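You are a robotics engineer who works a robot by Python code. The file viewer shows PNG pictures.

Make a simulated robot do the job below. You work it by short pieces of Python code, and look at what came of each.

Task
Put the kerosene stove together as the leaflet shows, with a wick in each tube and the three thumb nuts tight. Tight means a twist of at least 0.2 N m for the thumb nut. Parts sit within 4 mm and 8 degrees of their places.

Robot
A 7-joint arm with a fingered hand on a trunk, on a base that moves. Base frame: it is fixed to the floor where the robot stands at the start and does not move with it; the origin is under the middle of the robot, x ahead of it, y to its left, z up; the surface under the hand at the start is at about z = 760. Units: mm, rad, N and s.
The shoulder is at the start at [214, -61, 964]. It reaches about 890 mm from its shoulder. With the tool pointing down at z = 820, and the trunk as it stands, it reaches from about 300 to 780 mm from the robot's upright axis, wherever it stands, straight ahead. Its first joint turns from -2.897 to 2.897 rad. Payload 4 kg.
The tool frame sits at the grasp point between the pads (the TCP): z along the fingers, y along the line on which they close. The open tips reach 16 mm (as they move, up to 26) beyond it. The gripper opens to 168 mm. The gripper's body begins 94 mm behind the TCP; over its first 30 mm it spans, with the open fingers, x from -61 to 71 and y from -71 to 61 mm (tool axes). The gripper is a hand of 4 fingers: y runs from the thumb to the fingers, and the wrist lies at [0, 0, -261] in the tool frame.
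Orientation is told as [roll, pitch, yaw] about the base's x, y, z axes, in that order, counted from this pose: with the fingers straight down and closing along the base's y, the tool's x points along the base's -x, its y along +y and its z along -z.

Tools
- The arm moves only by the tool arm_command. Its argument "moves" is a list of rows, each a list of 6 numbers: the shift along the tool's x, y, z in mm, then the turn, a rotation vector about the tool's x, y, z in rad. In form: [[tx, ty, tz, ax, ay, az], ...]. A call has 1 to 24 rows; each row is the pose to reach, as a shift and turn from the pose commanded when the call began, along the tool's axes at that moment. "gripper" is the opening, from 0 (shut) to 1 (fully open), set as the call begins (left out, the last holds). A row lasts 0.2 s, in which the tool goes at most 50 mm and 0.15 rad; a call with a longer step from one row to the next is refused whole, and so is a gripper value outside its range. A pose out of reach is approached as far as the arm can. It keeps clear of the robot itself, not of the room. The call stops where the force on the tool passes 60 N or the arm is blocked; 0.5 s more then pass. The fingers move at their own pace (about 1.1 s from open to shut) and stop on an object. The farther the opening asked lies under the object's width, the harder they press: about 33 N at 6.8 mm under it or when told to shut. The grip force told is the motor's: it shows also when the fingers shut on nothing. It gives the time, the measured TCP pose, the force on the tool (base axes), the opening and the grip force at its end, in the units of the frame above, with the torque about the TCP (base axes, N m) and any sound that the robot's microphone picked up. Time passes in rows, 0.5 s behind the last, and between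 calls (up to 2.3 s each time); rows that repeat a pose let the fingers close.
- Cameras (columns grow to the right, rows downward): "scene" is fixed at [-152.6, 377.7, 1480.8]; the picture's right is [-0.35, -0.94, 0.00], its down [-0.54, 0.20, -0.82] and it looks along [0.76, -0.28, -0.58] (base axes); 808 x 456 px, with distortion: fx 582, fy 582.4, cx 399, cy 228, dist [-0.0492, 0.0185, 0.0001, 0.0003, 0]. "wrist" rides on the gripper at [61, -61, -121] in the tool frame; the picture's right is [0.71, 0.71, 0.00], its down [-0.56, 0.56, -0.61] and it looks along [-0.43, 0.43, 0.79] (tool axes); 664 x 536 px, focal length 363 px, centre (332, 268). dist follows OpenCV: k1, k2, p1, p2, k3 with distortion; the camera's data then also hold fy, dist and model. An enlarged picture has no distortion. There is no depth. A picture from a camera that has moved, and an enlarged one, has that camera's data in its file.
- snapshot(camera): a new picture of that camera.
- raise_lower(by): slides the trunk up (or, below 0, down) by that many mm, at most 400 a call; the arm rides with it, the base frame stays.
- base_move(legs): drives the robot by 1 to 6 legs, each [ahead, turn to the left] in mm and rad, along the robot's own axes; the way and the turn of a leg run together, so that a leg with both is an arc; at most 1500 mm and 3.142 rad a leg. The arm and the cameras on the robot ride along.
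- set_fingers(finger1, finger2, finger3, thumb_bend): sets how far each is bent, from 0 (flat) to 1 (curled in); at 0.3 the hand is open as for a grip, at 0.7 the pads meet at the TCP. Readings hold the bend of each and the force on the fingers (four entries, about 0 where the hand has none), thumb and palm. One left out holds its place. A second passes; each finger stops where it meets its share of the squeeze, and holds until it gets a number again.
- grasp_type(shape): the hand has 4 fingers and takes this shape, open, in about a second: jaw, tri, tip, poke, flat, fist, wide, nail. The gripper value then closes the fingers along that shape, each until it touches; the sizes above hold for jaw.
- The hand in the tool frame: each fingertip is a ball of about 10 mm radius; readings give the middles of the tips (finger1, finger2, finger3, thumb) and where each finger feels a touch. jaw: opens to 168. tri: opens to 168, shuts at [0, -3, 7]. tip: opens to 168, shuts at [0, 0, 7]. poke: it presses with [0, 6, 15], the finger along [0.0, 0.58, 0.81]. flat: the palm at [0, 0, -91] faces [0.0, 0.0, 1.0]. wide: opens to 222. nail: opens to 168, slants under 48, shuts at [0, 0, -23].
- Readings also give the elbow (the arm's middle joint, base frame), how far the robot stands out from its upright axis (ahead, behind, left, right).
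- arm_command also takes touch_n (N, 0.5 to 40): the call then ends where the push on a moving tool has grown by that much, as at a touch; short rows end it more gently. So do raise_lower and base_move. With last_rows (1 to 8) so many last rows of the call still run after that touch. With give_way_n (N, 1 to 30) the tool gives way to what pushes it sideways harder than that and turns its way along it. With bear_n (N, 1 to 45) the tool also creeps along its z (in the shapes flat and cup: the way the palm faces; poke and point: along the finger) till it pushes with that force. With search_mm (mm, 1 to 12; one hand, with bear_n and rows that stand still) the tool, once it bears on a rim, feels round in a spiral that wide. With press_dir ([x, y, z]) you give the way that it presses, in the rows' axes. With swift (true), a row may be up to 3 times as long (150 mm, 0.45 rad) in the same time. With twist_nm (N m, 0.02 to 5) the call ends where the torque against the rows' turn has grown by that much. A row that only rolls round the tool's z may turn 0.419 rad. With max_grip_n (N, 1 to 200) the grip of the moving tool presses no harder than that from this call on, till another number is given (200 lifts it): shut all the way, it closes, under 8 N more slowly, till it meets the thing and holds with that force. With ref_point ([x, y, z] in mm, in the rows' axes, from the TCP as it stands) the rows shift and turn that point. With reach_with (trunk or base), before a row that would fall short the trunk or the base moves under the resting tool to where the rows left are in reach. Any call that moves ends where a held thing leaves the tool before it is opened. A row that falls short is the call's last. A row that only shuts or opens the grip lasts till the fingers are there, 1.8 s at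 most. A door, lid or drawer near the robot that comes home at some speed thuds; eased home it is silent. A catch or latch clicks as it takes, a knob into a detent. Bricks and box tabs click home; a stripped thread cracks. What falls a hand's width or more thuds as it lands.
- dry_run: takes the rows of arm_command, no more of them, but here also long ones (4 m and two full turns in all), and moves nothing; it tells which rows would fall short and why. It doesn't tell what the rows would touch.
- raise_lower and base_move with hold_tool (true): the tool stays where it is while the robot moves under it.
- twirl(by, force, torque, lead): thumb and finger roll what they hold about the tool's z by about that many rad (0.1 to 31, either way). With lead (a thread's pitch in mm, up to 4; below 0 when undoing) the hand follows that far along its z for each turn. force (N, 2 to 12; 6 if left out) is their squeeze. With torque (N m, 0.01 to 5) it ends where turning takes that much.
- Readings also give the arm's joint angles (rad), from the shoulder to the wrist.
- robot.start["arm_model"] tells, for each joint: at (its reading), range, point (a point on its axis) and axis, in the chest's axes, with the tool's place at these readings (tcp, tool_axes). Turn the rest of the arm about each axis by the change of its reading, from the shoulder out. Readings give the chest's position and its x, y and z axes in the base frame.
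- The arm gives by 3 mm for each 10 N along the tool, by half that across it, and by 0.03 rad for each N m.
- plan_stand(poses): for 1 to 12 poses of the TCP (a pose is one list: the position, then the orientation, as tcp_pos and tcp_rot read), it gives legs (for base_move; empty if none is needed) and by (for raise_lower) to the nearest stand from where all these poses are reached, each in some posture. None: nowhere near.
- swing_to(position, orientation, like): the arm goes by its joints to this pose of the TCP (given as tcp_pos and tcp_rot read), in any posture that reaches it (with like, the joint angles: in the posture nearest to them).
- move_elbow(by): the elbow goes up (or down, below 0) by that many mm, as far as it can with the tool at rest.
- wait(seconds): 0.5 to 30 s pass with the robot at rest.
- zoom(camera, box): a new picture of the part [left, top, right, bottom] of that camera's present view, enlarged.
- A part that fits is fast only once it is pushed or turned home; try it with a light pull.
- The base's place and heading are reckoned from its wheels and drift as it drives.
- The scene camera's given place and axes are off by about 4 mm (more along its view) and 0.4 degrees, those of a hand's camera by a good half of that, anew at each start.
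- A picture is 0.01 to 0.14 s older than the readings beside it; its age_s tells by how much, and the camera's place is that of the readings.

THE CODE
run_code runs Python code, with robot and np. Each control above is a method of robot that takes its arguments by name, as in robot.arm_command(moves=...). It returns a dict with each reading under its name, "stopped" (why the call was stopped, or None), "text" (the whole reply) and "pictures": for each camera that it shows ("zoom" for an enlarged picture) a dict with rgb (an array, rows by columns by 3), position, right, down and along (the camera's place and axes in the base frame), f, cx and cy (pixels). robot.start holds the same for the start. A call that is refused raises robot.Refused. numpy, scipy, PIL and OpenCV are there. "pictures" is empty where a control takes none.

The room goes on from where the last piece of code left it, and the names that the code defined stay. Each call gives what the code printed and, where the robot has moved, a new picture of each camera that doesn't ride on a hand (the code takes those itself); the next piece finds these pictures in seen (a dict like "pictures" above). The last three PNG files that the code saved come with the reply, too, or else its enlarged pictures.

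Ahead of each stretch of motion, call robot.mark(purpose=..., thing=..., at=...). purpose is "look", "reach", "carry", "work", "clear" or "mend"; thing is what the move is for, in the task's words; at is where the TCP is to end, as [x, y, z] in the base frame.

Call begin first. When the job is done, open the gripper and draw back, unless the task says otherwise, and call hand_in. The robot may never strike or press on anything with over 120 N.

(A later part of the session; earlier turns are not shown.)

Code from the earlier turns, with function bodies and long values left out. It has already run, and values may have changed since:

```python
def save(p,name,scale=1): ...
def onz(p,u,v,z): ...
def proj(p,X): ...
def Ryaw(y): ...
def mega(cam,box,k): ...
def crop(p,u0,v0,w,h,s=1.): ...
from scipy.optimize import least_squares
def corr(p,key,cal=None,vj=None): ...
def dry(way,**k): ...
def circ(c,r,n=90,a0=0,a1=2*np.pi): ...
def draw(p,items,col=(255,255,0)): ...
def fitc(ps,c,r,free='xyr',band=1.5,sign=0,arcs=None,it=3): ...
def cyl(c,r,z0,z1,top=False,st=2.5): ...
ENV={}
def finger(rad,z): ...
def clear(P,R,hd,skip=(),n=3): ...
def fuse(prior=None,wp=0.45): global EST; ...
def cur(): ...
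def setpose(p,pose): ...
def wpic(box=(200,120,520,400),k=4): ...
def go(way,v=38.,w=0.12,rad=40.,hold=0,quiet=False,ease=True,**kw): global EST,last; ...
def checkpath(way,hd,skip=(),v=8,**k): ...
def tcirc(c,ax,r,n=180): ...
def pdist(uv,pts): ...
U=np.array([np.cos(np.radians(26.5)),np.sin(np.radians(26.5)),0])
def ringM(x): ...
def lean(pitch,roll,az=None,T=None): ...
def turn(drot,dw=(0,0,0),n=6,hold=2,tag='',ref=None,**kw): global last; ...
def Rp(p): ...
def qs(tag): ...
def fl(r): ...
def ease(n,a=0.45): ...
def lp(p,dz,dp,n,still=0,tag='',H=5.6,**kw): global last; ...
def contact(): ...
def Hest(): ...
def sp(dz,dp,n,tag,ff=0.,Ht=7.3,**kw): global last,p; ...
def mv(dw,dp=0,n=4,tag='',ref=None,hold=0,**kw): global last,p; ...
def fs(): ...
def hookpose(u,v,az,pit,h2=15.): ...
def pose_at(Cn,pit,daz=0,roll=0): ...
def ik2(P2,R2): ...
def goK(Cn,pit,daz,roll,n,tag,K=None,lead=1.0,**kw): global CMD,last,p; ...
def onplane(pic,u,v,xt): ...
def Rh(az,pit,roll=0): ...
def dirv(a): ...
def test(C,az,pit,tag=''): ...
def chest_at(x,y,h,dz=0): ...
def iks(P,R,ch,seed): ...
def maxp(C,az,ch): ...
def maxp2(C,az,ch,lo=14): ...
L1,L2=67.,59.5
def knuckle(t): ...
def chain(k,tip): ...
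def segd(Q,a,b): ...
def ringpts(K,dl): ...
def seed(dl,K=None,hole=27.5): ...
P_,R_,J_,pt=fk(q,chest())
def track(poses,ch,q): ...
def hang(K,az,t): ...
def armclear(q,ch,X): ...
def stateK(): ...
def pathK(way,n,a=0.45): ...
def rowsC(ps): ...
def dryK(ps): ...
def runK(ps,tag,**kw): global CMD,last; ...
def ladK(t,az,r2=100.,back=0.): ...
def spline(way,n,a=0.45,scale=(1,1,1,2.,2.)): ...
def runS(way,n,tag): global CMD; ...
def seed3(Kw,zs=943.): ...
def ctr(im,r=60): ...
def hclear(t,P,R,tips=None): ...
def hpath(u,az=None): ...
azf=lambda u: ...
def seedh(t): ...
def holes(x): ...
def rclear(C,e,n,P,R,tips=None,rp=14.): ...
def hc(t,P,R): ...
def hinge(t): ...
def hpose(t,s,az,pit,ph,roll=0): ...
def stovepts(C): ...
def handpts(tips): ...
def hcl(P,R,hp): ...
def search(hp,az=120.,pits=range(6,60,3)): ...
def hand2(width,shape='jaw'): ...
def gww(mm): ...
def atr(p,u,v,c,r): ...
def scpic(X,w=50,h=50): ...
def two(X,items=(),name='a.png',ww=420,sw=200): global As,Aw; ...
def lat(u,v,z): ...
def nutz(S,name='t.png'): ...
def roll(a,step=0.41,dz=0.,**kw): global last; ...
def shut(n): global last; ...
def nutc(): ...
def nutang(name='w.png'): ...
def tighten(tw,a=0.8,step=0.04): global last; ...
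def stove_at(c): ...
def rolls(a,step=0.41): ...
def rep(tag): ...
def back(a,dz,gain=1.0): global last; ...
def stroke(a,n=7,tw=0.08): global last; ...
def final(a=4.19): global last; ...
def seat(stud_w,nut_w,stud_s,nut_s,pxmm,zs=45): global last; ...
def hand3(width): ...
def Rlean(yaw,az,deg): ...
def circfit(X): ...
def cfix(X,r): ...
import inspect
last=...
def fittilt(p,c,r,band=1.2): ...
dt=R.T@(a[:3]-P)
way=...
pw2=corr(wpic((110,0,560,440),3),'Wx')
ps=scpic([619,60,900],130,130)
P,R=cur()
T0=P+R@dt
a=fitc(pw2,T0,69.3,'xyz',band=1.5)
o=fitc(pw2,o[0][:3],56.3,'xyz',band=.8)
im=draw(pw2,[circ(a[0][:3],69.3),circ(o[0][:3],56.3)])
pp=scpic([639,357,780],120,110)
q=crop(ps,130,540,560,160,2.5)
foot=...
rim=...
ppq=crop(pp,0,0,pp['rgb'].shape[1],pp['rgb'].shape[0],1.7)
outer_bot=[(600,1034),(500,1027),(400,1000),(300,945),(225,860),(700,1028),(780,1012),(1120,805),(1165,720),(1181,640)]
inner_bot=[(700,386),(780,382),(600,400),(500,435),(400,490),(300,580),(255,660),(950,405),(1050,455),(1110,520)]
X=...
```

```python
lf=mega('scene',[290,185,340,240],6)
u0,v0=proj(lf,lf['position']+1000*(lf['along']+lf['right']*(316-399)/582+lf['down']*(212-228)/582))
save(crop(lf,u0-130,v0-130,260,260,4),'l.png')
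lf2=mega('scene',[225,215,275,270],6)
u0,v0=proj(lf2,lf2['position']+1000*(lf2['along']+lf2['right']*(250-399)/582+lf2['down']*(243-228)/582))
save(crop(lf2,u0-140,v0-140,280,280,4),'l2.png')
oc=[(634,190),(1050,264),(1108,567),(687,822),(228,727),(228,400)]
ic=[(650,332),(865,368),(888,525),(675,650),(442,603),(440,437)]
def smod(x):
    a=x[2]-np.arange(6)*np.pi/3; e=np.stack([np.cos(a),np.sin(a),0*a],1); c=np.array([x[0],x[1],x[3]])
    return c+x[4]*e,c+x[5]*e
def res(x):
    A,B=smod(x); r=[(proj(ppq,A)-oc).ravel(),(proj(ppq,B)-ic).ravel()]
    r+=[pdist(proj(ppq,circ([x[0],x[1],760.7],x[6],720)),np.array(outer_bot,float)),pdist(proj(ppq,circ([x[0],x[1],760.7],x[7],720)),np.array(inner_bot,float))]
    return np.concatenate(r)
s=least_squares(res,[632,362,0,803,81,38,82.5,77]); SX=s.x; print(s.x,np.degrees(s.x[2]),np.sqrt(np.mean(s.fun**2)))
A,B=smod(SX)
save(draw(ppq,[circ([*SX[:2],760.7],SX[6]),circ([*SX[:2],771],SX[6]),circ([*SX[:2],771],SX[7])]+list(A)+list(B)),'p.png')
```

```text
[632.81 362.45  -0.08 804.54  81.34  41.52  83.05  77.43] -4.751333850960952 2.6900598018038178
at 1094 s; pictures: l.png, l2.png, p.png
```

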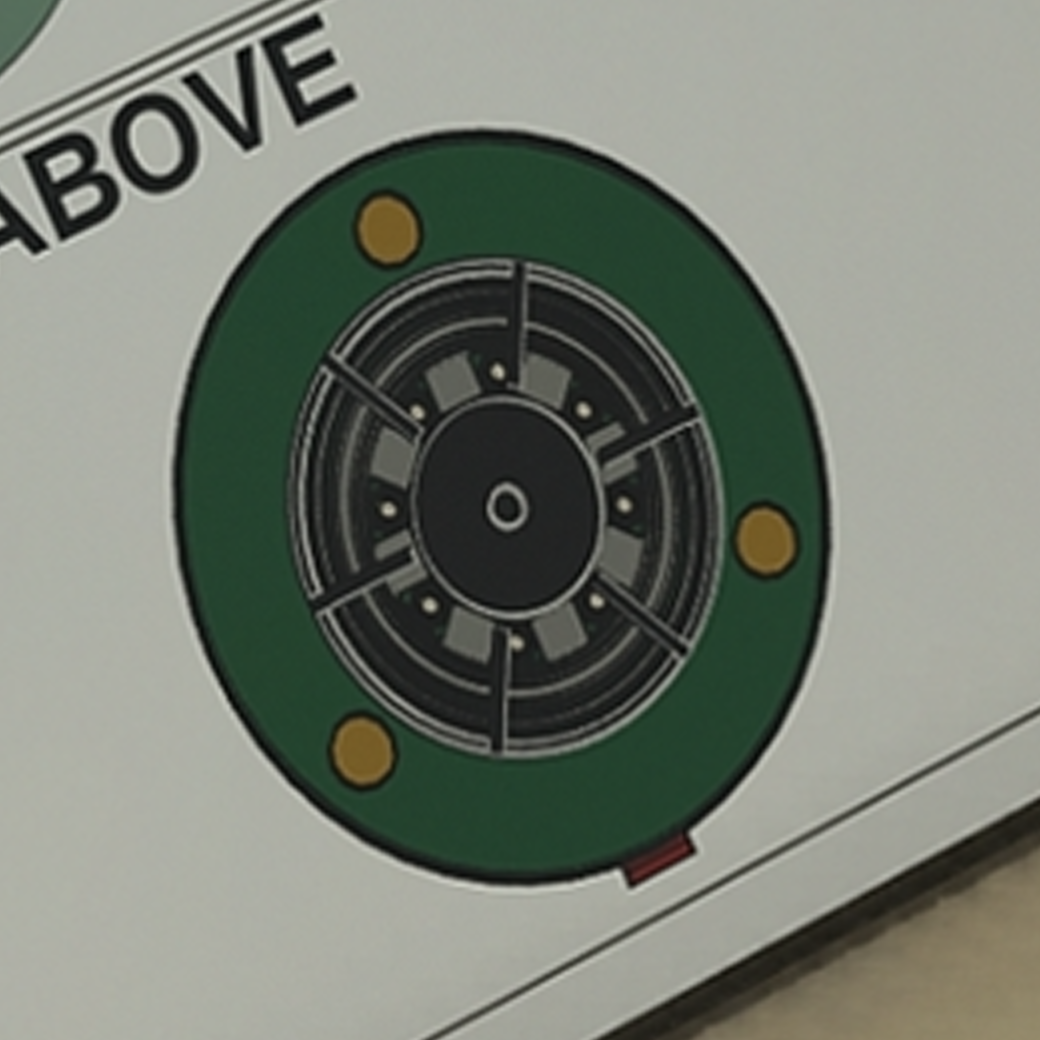

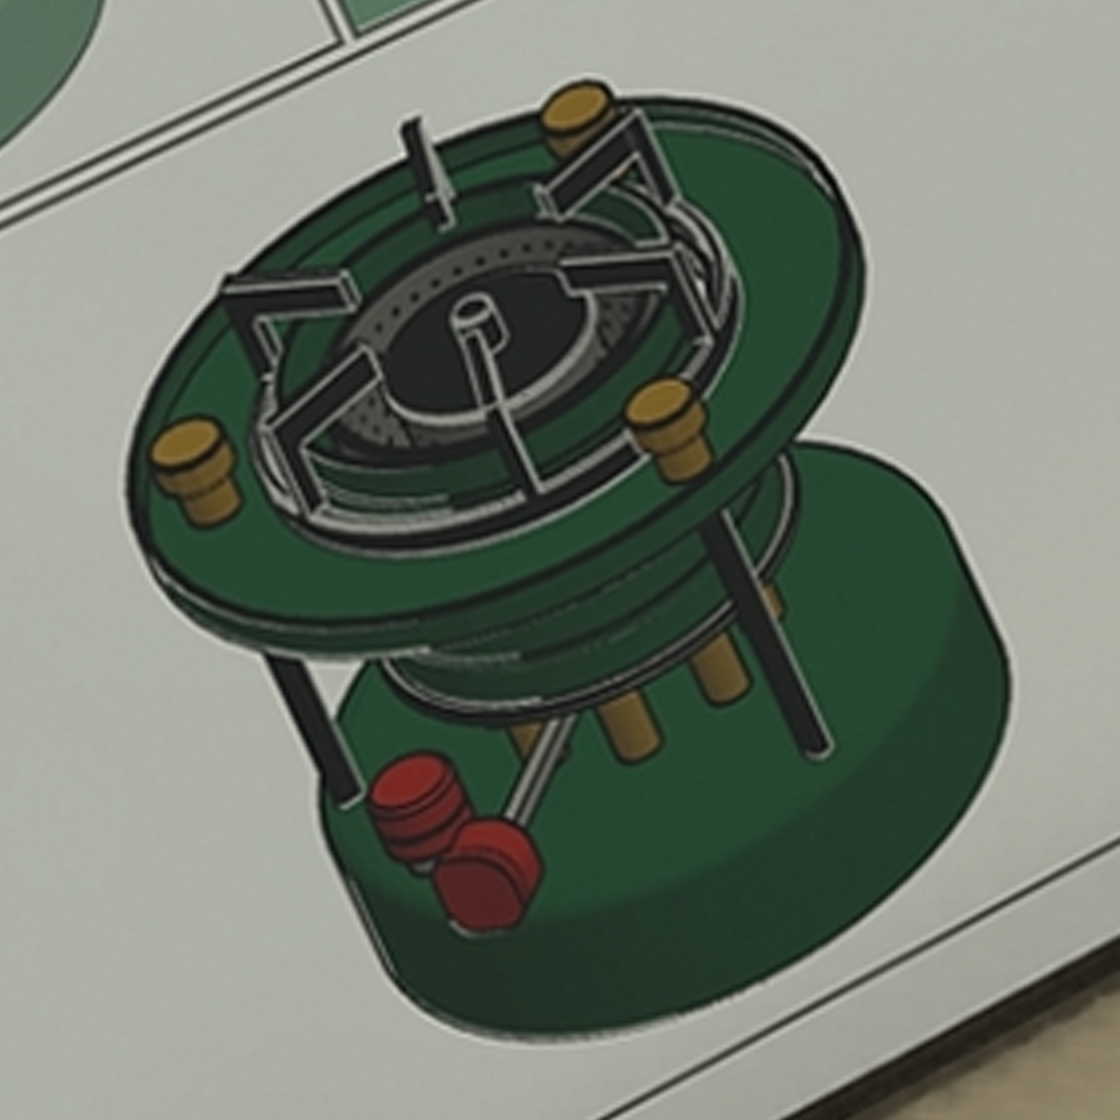

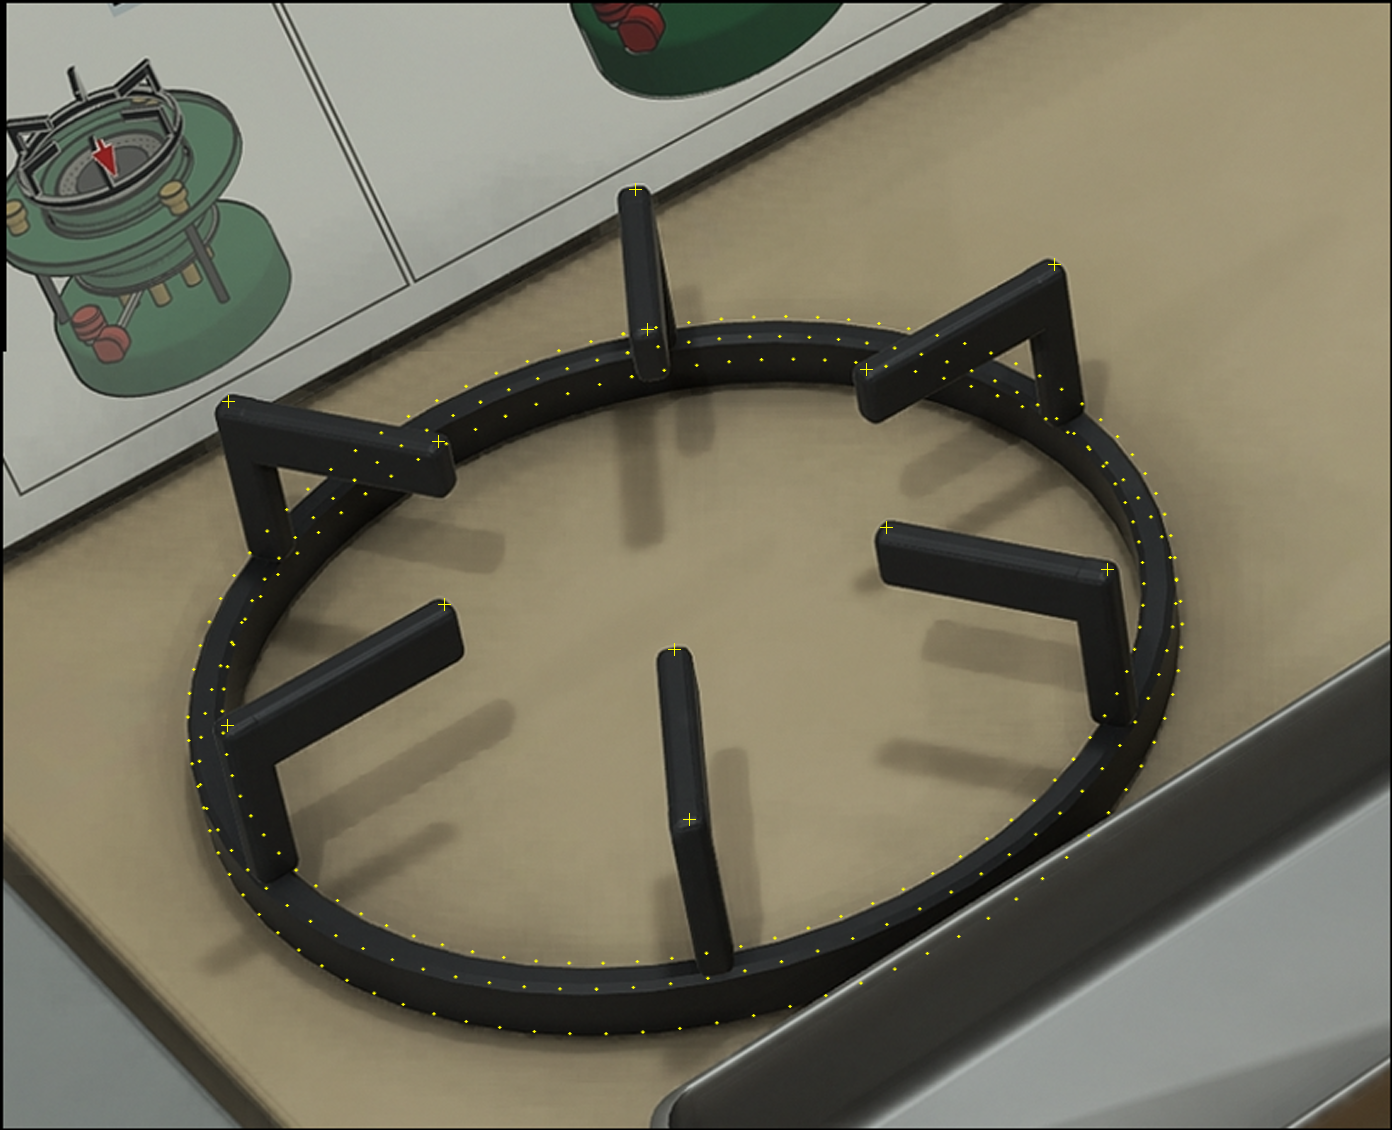

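```python
ENV['drum']=cyl([619,61],69.3,860,953)
def supp(c,th,z0):
    out=[cyl(c,83,z0,z0+9.5),cyl(c,77.4,z0,z0+9.5)]
    for k in range(6):
        e=np.array([np.cos(th+k*np.pi/3),np.sin(th+k*np.pi/3),0]); n=np.array([-e[1],e[0],0]); c3=np.array([c[0],c[1],z0])
        for s in (-2.5,2.5):
            out.append([c3+e*r+n*s+[0,0,z] for r in np.arange(41,83,2.) for z in (33,38,44)]+[c3+e*r+n*s+[0,0,z] for r in (75,82) for z in np.arange(9,44,2.)])
    return np.concatenate([np.array(o) for o in out])
SC=np.array([634.8,360.8]); STH=np.radians(-4.75)
ENV['support']=supp(SC,STH,760.7)
print(finger(92,7),finger(103,3))
Rs=Ryaw(STH+np.radians(30))
for w in (156,164,186): print(w,clear([*SC,805.2],Rs,hand3(w),n=4))
# tray height
pt=scpic([545,300,775],130,110); save(pt,'t.png',1.5)
P,R=cur()
way=[(P+[0,0,48],R),(np.array([625,200,1000.]),Ryaw(np.radians(18))),(np.array([SC[0],SC[1]-8,930.]),Rs),(np.array([*SC,845.]),Rs)]
checkpath(way,hand3(186),skip=('table','drum','outer'))
dry(way+[(np.array([*SC,803.]),Rs)])
```

```text
[(array([ 46., -97.]), 11.5), (array([ 49.12, -89.95]), 11.5), (array([ 52.24, -82.89]), 11.5), (array([ 55.36, -75.84]), 11.5), (array([ 58.48, -68.78]), 11.5), (array([ 61.6 , -61.73]), 11.5), (array([ 64.72, -54.67]), 11.5), (array([ 67.84, -47.62]), 11.5), (array([ 67.84, -47.62]), 13.0), (array([ 67.84, -47.62]), 11.0), (array([ 70.53, -41.55]), 11.0), (array([ 73.21, -35.48]), 11.0), (array([ 75.9 , -29.41]), 11.0), (array([ 78.58, -23.34]), 11.0), (array([ 81.26, -17.27]), 11.0), (array([ 83.95, -11.21]), 11.0), (array([86.63, -5.14]), 11.0), (array([89.32,  0.93]), 11.0), (array([92.,  7.]), 11.0)] [(array([ 46., -97.]), 11.5), (array([ 49.82, -90.3 ]), 11.5), (array([ 53.64, -83.6 ]), 11.5), (array([ 57.46, -76.89]), 11.5), (array([ 61.28, -70.19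]), 11.5), (array([ 65.1 , -63.49]), 11.5), (array([ 68.92, -56.79]), 11.5), (array([ 72.74, -50.09]), 11.5), (array([ 72.74, -50.09]), 13.0), (array([ 72.74, -50.09]), 11.0), (array([ 76.1 , -44.19]), 11.0), (array([ 79.47, -38.29]), 11.0), (array([ 82.83, -32.39]), 11.0), (array([ 86.19, -26.49]), 11.0), (array([ 89.55, -20.59]), 11.0), (array([ 92.91, -14.7 ]), 11.0), (array([96.28, -8.8 ]), 11.0), (array([99.64, -2.9 ]), 11.0), (array([103.,   3.]), 11.0)]
Traceback (most recent call last):
  File "code397", line 13, in <module>
    for w in (156,164,186): print(w,clear([*SC,805.2],Rs,hand3(w),n=4))
                                                         ~~~~~^^^
  File "code359", line 5, in hand3
    c=chain(k,DIRS[k]*(width/2+10)+[0,0,7]); c2=[DIRS[k]*q[0]+[0,0,q[1]] for q,r in finger(width/2+10,7)]
  File "code291", line 7, in chain
    d=DIRS[k]; t=np.array([np.dot(tip,d),tip[2]]); kn=knuckle(t)
                                                      ~~~~~~~^^^
  File "code291", line 3, in knuckle
    t=np.array(t,float); d=t-B0; D=min(np.linalg.norm(d),L1+L2-1e-6); e=d/np.linalg.norm(d)
                           ~^~~
ValueError: operands could not be broadcast together with shapes (2,) (3,)
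at 1094 s; pictures: none, as the robot has not moved
```

```python
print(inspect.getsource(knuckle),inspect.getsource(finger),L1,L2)
B0=np.array([46.,-97.])
for w in (156,164,186): print(w,clear([*SC,805.2],Rs,hand3(w),n=4))
ptr=scpic([545,300,775],130,110); save(ptr,'t.png',1.5)
P,R=cur()
way=[(P+[0,0,48],R),(np.array([625,200,1000.]),Ryaw(np.radians(18))),(np.array([SC[0],SC[1]-8,930.]),Rs),(np.array([*SC,845.]),Rs)]
checkpath(way,hand3(186),skip=('table','drum','outer'))
dry(way+[(np.array([*SC,803.]),Rs)])
```

```text
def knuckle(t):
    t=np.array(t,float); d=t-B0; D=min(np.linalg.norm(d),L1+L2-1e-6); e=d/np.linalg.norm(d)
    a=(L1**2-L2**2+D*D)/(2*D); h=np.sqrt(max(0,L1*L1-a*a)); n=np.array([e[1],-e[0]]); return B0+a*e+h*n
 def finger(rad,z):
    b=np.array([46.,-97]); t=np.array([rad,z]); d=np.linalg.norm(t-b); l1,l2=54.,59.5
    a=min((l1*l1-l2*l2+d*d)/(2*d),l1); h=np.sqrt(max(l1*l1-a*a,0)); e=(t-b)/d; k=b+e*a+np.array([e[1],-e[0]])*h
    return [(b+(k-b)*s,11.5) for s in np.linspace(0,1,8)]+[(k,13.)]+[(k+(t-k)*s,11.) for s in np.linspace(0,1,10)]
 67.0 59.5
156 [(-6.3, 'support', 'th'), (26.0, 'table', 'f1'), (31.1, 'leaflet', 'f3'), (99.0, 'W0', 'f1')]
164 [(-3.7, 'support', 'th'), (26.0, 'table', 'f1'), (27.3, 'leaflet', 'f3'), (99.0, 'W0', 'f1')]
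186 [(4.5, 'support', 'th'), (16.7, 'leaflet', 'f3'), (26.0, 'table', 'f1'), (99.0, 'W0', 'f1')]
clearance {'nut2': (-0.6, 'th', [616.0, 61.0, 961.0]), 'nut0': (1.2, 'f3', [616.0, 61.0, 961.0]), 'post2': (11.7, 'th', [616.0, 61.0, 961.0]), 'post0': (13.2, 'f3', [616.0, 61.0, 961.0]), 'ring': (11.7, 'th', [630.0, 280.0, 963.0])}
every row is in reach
at 1094 s; pictures: scene, t.png
```

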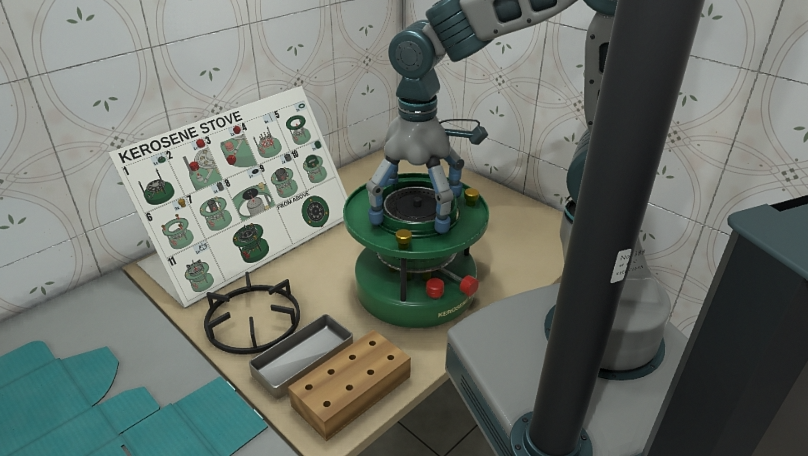

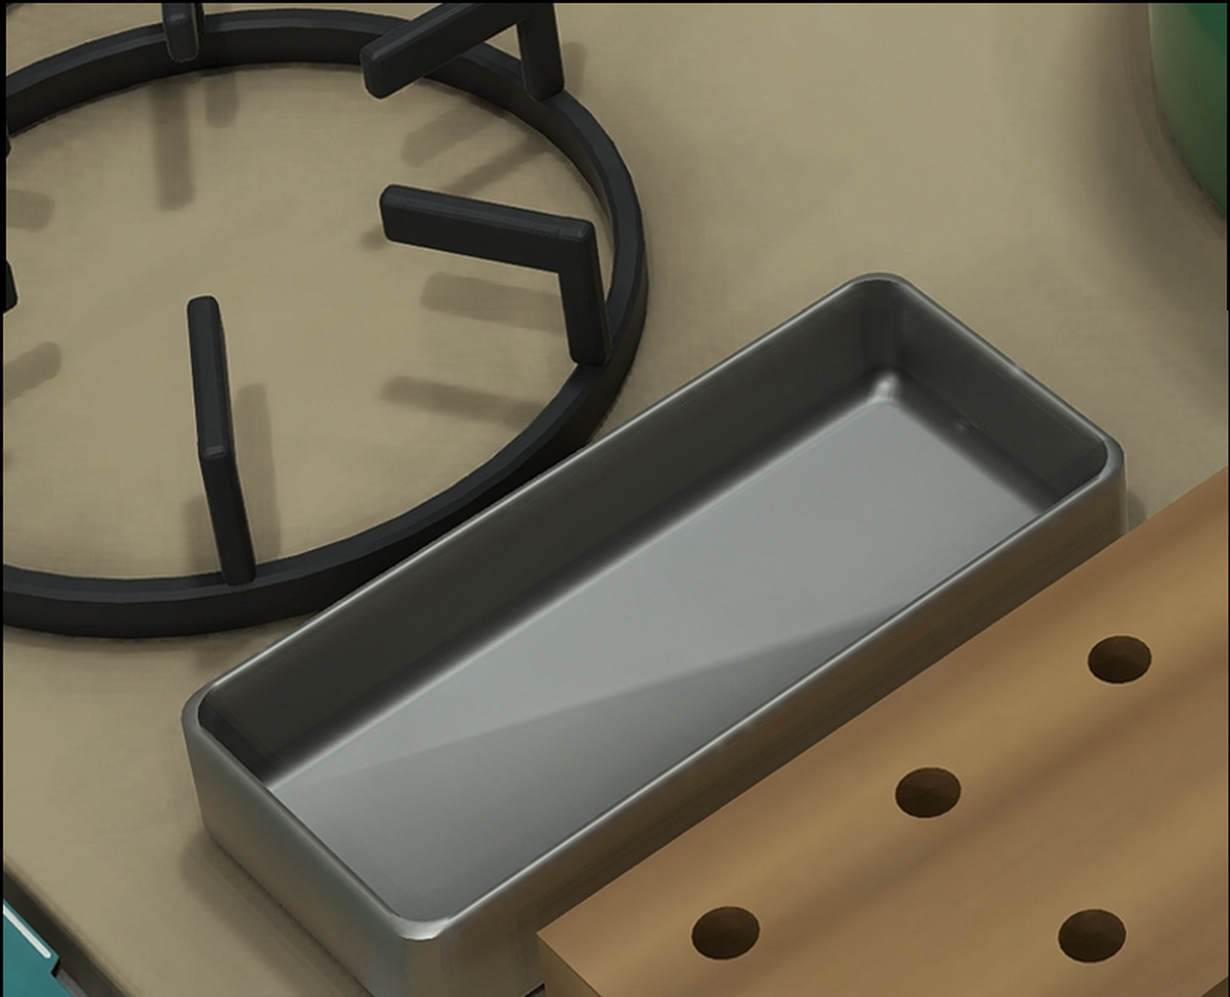

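```python
tq=crop(ptr,0,0,ptr['rgb'].shape[1],ptr['rgb'].shape[0],1.5)
Xb=onz(tq,204,828,760.7)
for h in (20,24,26,28,30,32): print(h,proj(tq,Xb+[0,0,h]))
for h in (26,):
    for uv in [(215,683),(850,283),(560,470)]:
        X=onz(tq,*uv,760.7+h); print(X,(X[:2]-[632.8,362.45])@U[:2])
```

```text
20 [187.37 750.23]
24 [183.99 734.44]
26 [182.3  726.51]
28 [180.6  718.57]
30 [178.9 710.6]
32 [177.19 702.62]
[512.73 377.33 786.7 ] -100.820984699432
[573.57 248.98 786.7 ] -103.63997296982183
[543.38 310.58 786.7 ] -103.16801117899185
at 1094 s; pictures: none, as the robot has not moved
```

```python
Rs=Ryaw(STH-np.radians(30))
P,R=cur()
way=[(P+[0,0,52],R),(np.array([625,215,1005.]),Ryaw(np.radians(-14))),(np.array([SC[0],SC[1]-8,935.]),Rs),(np.array([*SC,845.]),Rs)]
dry(way+[(np.array([*SC,803.]),Rs)])
robot.mark(purpose='clear',thing='green drum',at=list(P+[0,0,36]))
last=robot.arm_command(moves=[[0]*6,[0]*6,[0,0,-2,0,0,0],[0,0,-8,0,0,0],[0,0,-20,0,0,0],[0,0,-36,0,0,0]],gripper=gww(148))
print(last['stopped'],last['force'],last['gripper_width'],last['finger forces'])
EST=(P+[0,0,36],R); fuse(EST[0])
pw10=corr(wpic((130,0,540,400),3),'Wx'); save(pw10,'w10.png')
P,R=cur()
a=fitc(pw10,[617.5,60.5,953],69.3,'xyz',band=2); print('drum',a,fittilt(pw10,a[0][:3],69.3,.7))
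a=fitc(pw10,[617,59.5,947.5],56.3,'xyz',band=1.5); print('outer',a)
a=fitc(pw10,[616.5,58.5,944.5],36.5,'xyz',band=1.5); print('disc',a)
way=[(P+[1,8,16],R),(np.array([625,215,1005.]),Ryaw(np.radians(-14))),(np.array([SC[0],SC[1]-8,935.]),Rs),(np.array([*SC,845.]),Rs)]
checkpath(way,hand3(186),skip=('table',))
```

```text
every row is in reach
None [0.3, 0.5, -0.3] 148.9 [0.0, 0.1, 0.0, 0.0, 0.0, 0.1]
drum (array([617.11,  59.09, 953.6 ,  69.3 ]), 0.43, 72) ([616.995, 59.28, 953.09, -0.008, -0.002], np.float64(0.25))
outer (array([617.89,  60.  , 946.96,  56.3 ]), 0.05, 72)
disc (array([616.79,  58.52, 945.31,  36.5 ]), 0.1, 72)
clearance {}
at 1096 s; pictures: scene, w10.png
```

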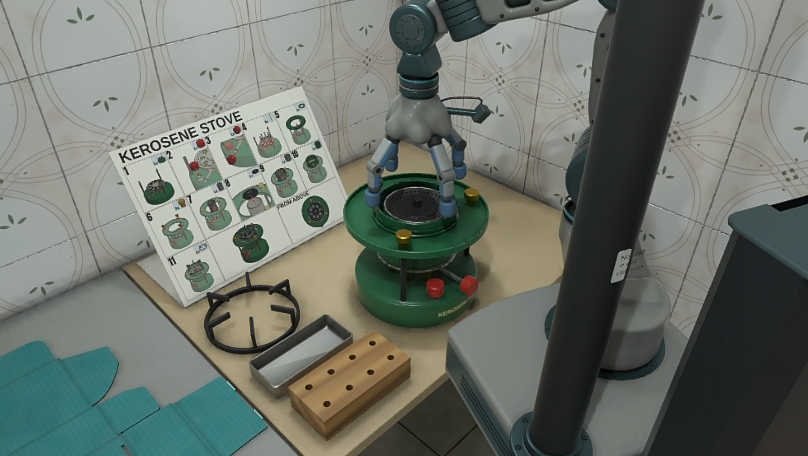

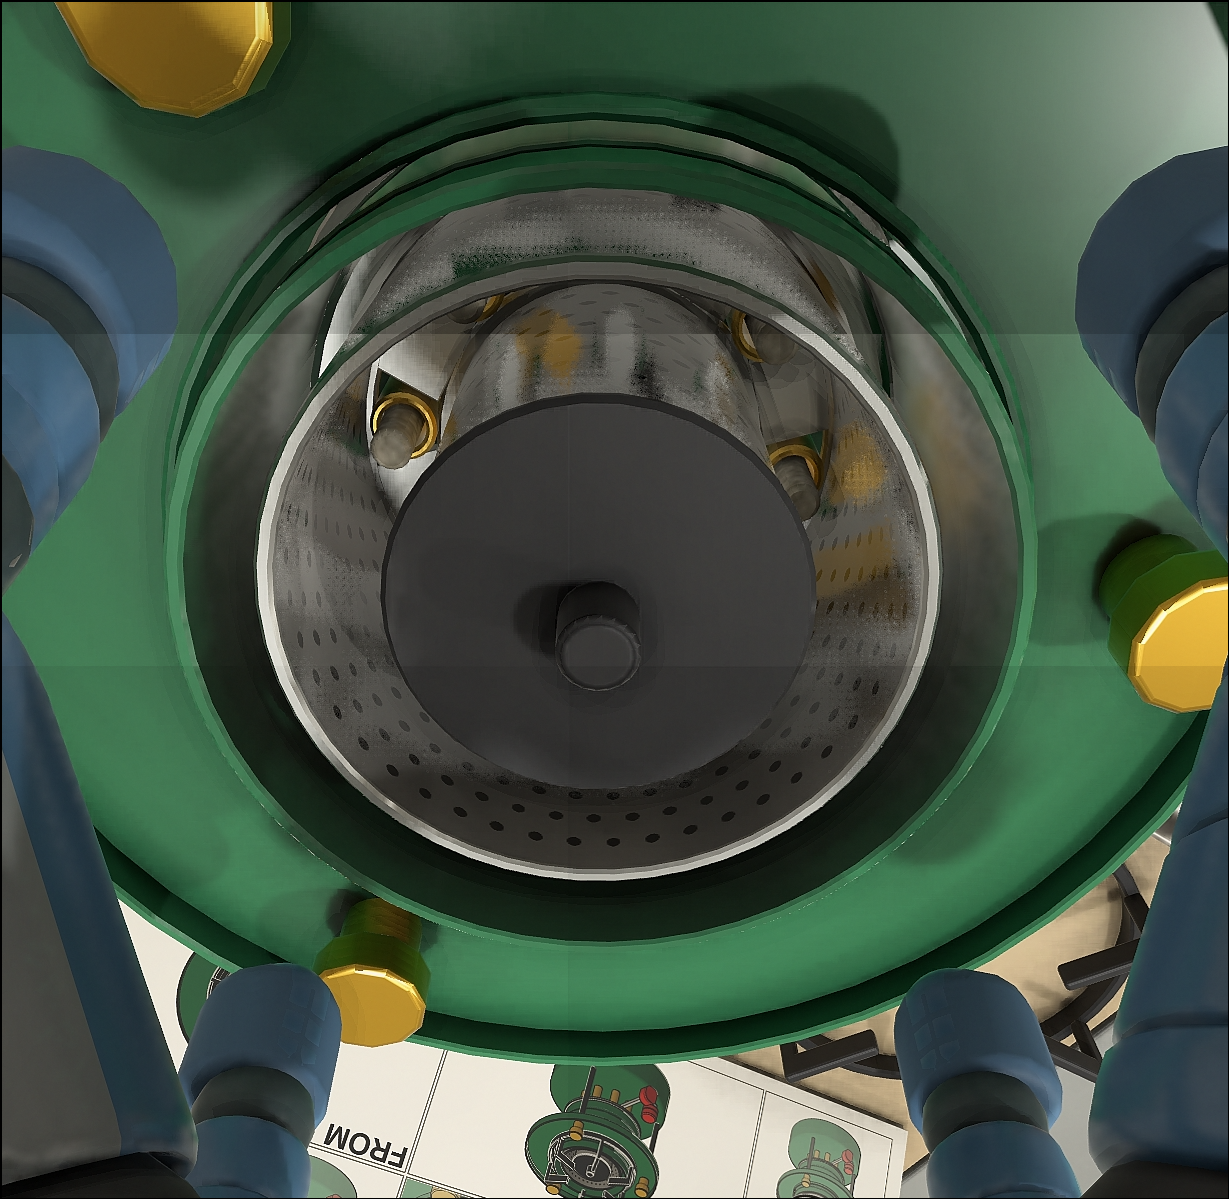

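```python
robot.mark(purpose='reach',thing='pan support',at=[*SC,805.])
go(way,v=34,w=0.11,gripper=gww(186))
print(last['gripper_width'],last['fingertips'],last['tcp_pos'],last['tcp_rot'])
pw=corr(wpic((90,0,580,420),3),'Wx'); 
c3=np.array([*SC,760.7])
SXr=SX.copy(); SXr[:2]=SC; A_,B_=smod(SXr)
save(draw(pw,[circ(c3,83),circ(c3+[0,0,9.5],77.4)]+list(A_)+list(B_)),'w.png')
```

```text
est [634.48 361.21 844.56] [0.001, 0.002, -0.603] stopped=None | time_s=1099.3 | force=[1.2, -0.2, -0.3] | ft_torque=[-0.02, 0.03, 0.01] | gripper_width=184.7 | finger_force=0.1
184.7 [[101.9, 0.6, 1.7], [0.0, 103.0, 1.3], [-102.8, -0.1, 1.7], [0.3, -103.0, 2.7]] [634.2, 361.5, 844.1] [0.0, 0.001, -0.603]
at 1099 s; pictures: scene, w.png
```

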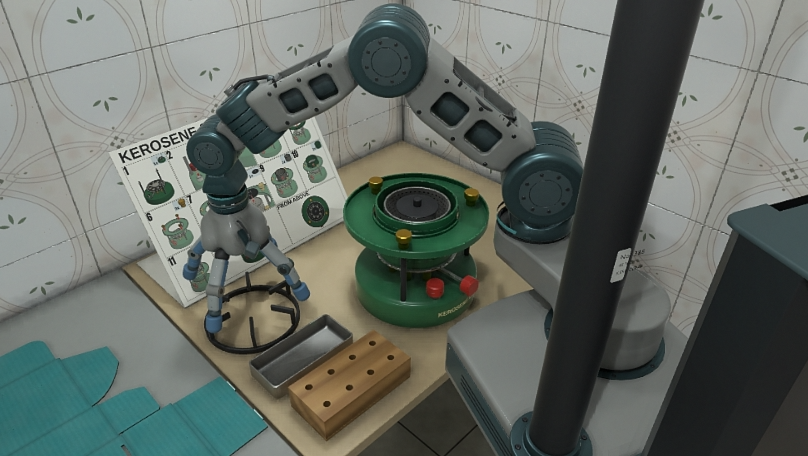

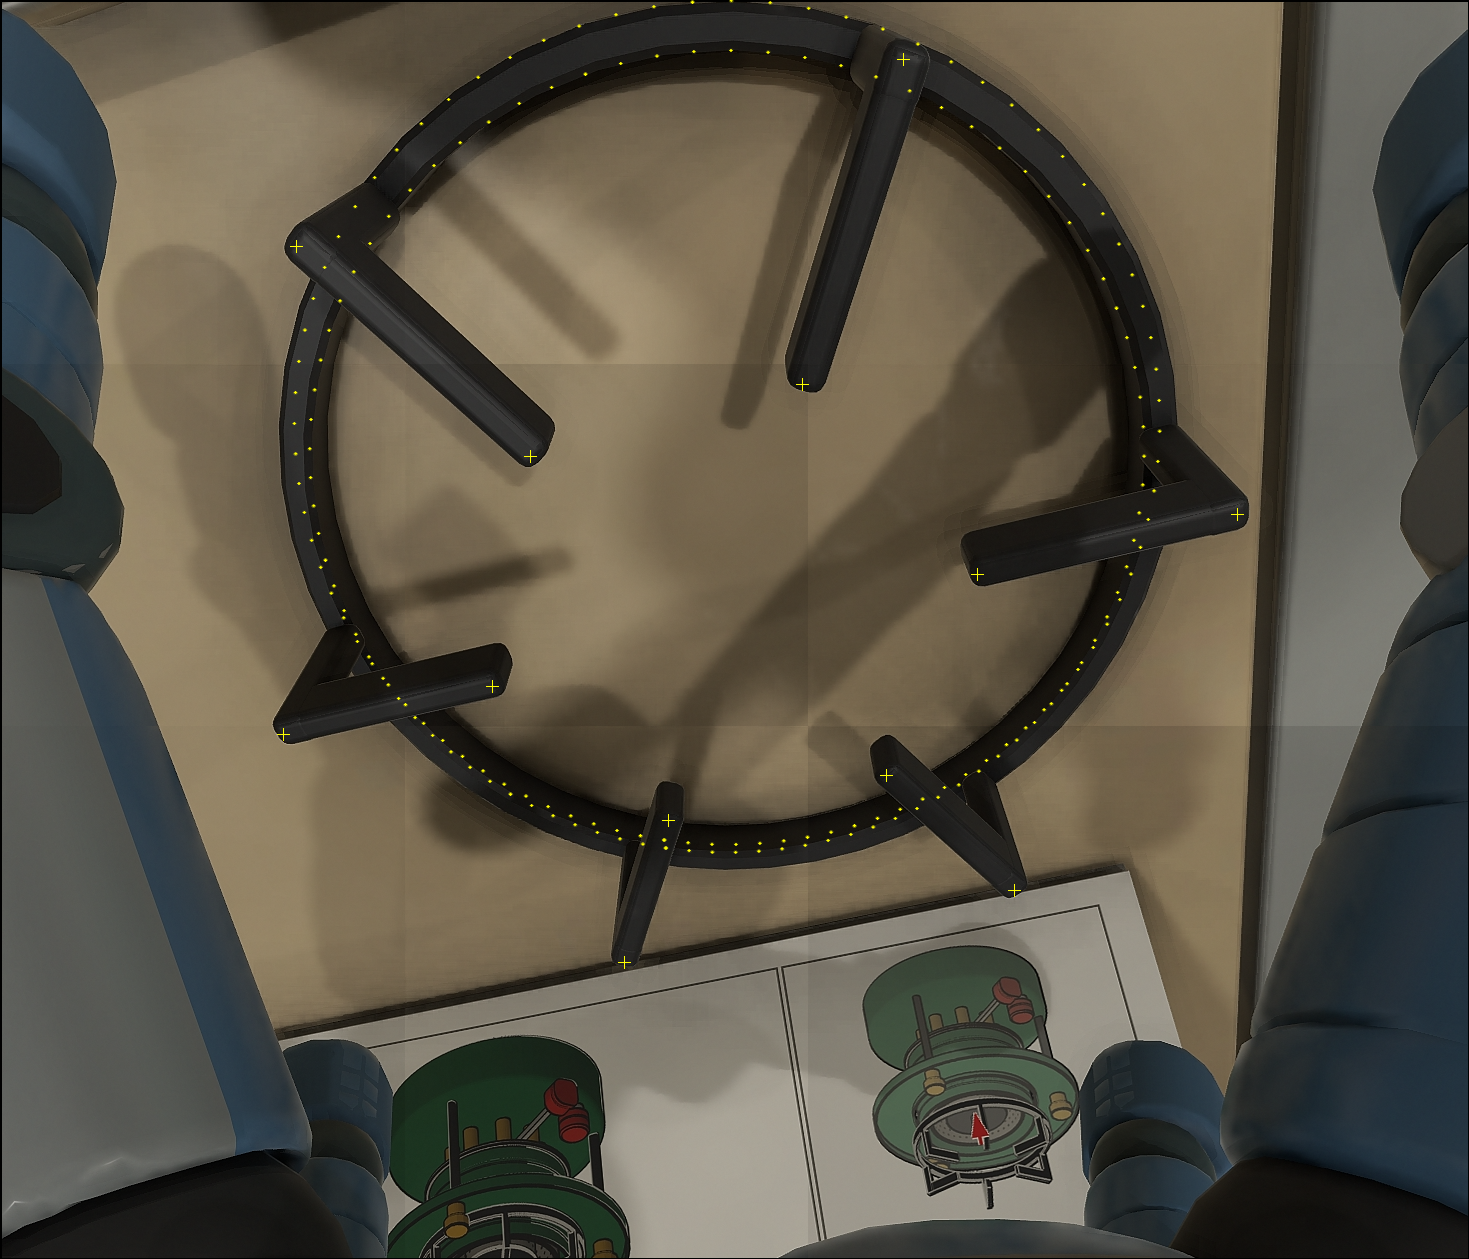

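```python
P,R=cur()
h1=fitc(pw,[*SC,770.2],83,'xyz',band=1.5,arcs=[(np.radians(-110),np.radians(170))]); print(h1)
h2=fitc(pw,[*SC,760.7],77.4,'xyr',band=1.5); print(h2)
oc2=[(625,960),(284,733),(297,243),(908,56),(1238,514),(1016,887)]
ic2=[(669,820),(494,685),(529,456),(806,384),(980,575),(887,775)]
def res2(x):
    A,B=smod(x); return np.r_[(proj(pw,A)-oc2).ravel(),(proj(pw,B)-ic2).ravel()*.5]
s=least_squares(lambda x:res2(np.r_[x[:4],81.34,x[4]]),[*SC,STH,804.5,41.5]); print(s.x,np.degrees(s.x[2]),np.sqrt(np.mean(s.fun**2)))
SW=s.x
pf=corr(setpose(mega('wrist',[0,0,664,536],2),cur()),'Wx')
its=[]
for t in last['fingertips']:
    c=P+R@np.array(t); v=c-pf['position']; its+=[c,tcirc(c,v/np.linalg.norm(v),11,60)]
save(draw(pf,its),'w.png')
print(R.T@(np.array([SW[0],SW[1],P[2]])-P))
```

```text
(array([634.62, 361.02, 770.02,  83.  ]), 0.05, 67)
(array([634.55, 361.  , 760.7 ,  77.11]), 0.08, 67)
[634.47 361.05  -0.08 804.61  41.52] -4.826641541364758 0.9659291878542962
[-0.08 -0.14 -0.  ]
at 1099 s; pictures: w.png
```

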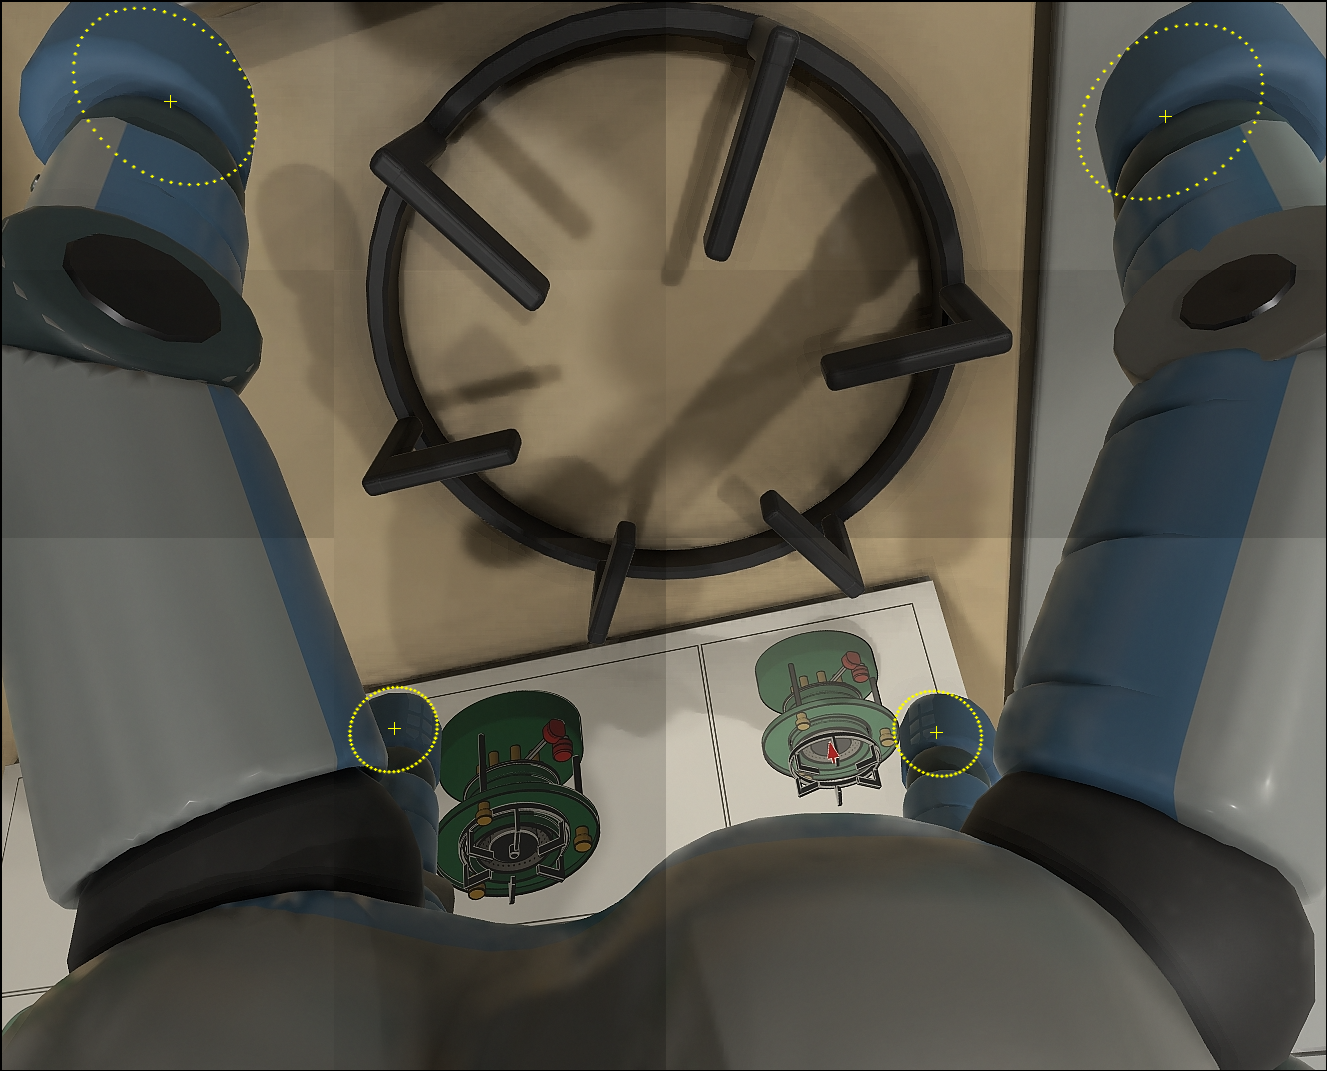

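```python
Rs=Ryaw(SW[2]-np.radians(30))
G=np.array([SW[0],SW[1],804.8])+Rs@np.array([-1.3,-0.6,0])
go([(G+[0,0,18],Rs),(G,Rs)],v=7,ease=False,touch_n=4)
print(last['fingertips'],last['tcp_pos'],last['tcp_rot'],last['finger forces'])
pf=corr(setpose(mega('wrist',[0,0,664,536],2),cur()),'Wx'); save(pf,'w.png')
pp2=scpic([633,362,790],140,130); save(pp2,'p.png',1.5)
```

```text
est [634.67 359.86 804.96] [0.001, 0.001, -0.611] stopped=None | time_s=1101.5 | force=[-0.1, 0.2, -0.2] | ft_torque=[0.01, 0.0, 0.01] | gripper_width=184.7 | finger_force=0.0
[[101.9, 0.6, 1.7], [0.0, 103.0, 1.3], [-102.8, -0.1, 1.7], [0.3, -103.0, 2.7]] [634.7, 360.1, 805.3] [0.0, 0.0, -0.61] [0.0, 0.1, 0.0, 0.0, 0.0, 0.0]
at 1101 s; pictures: scene, w.png, p.png
```

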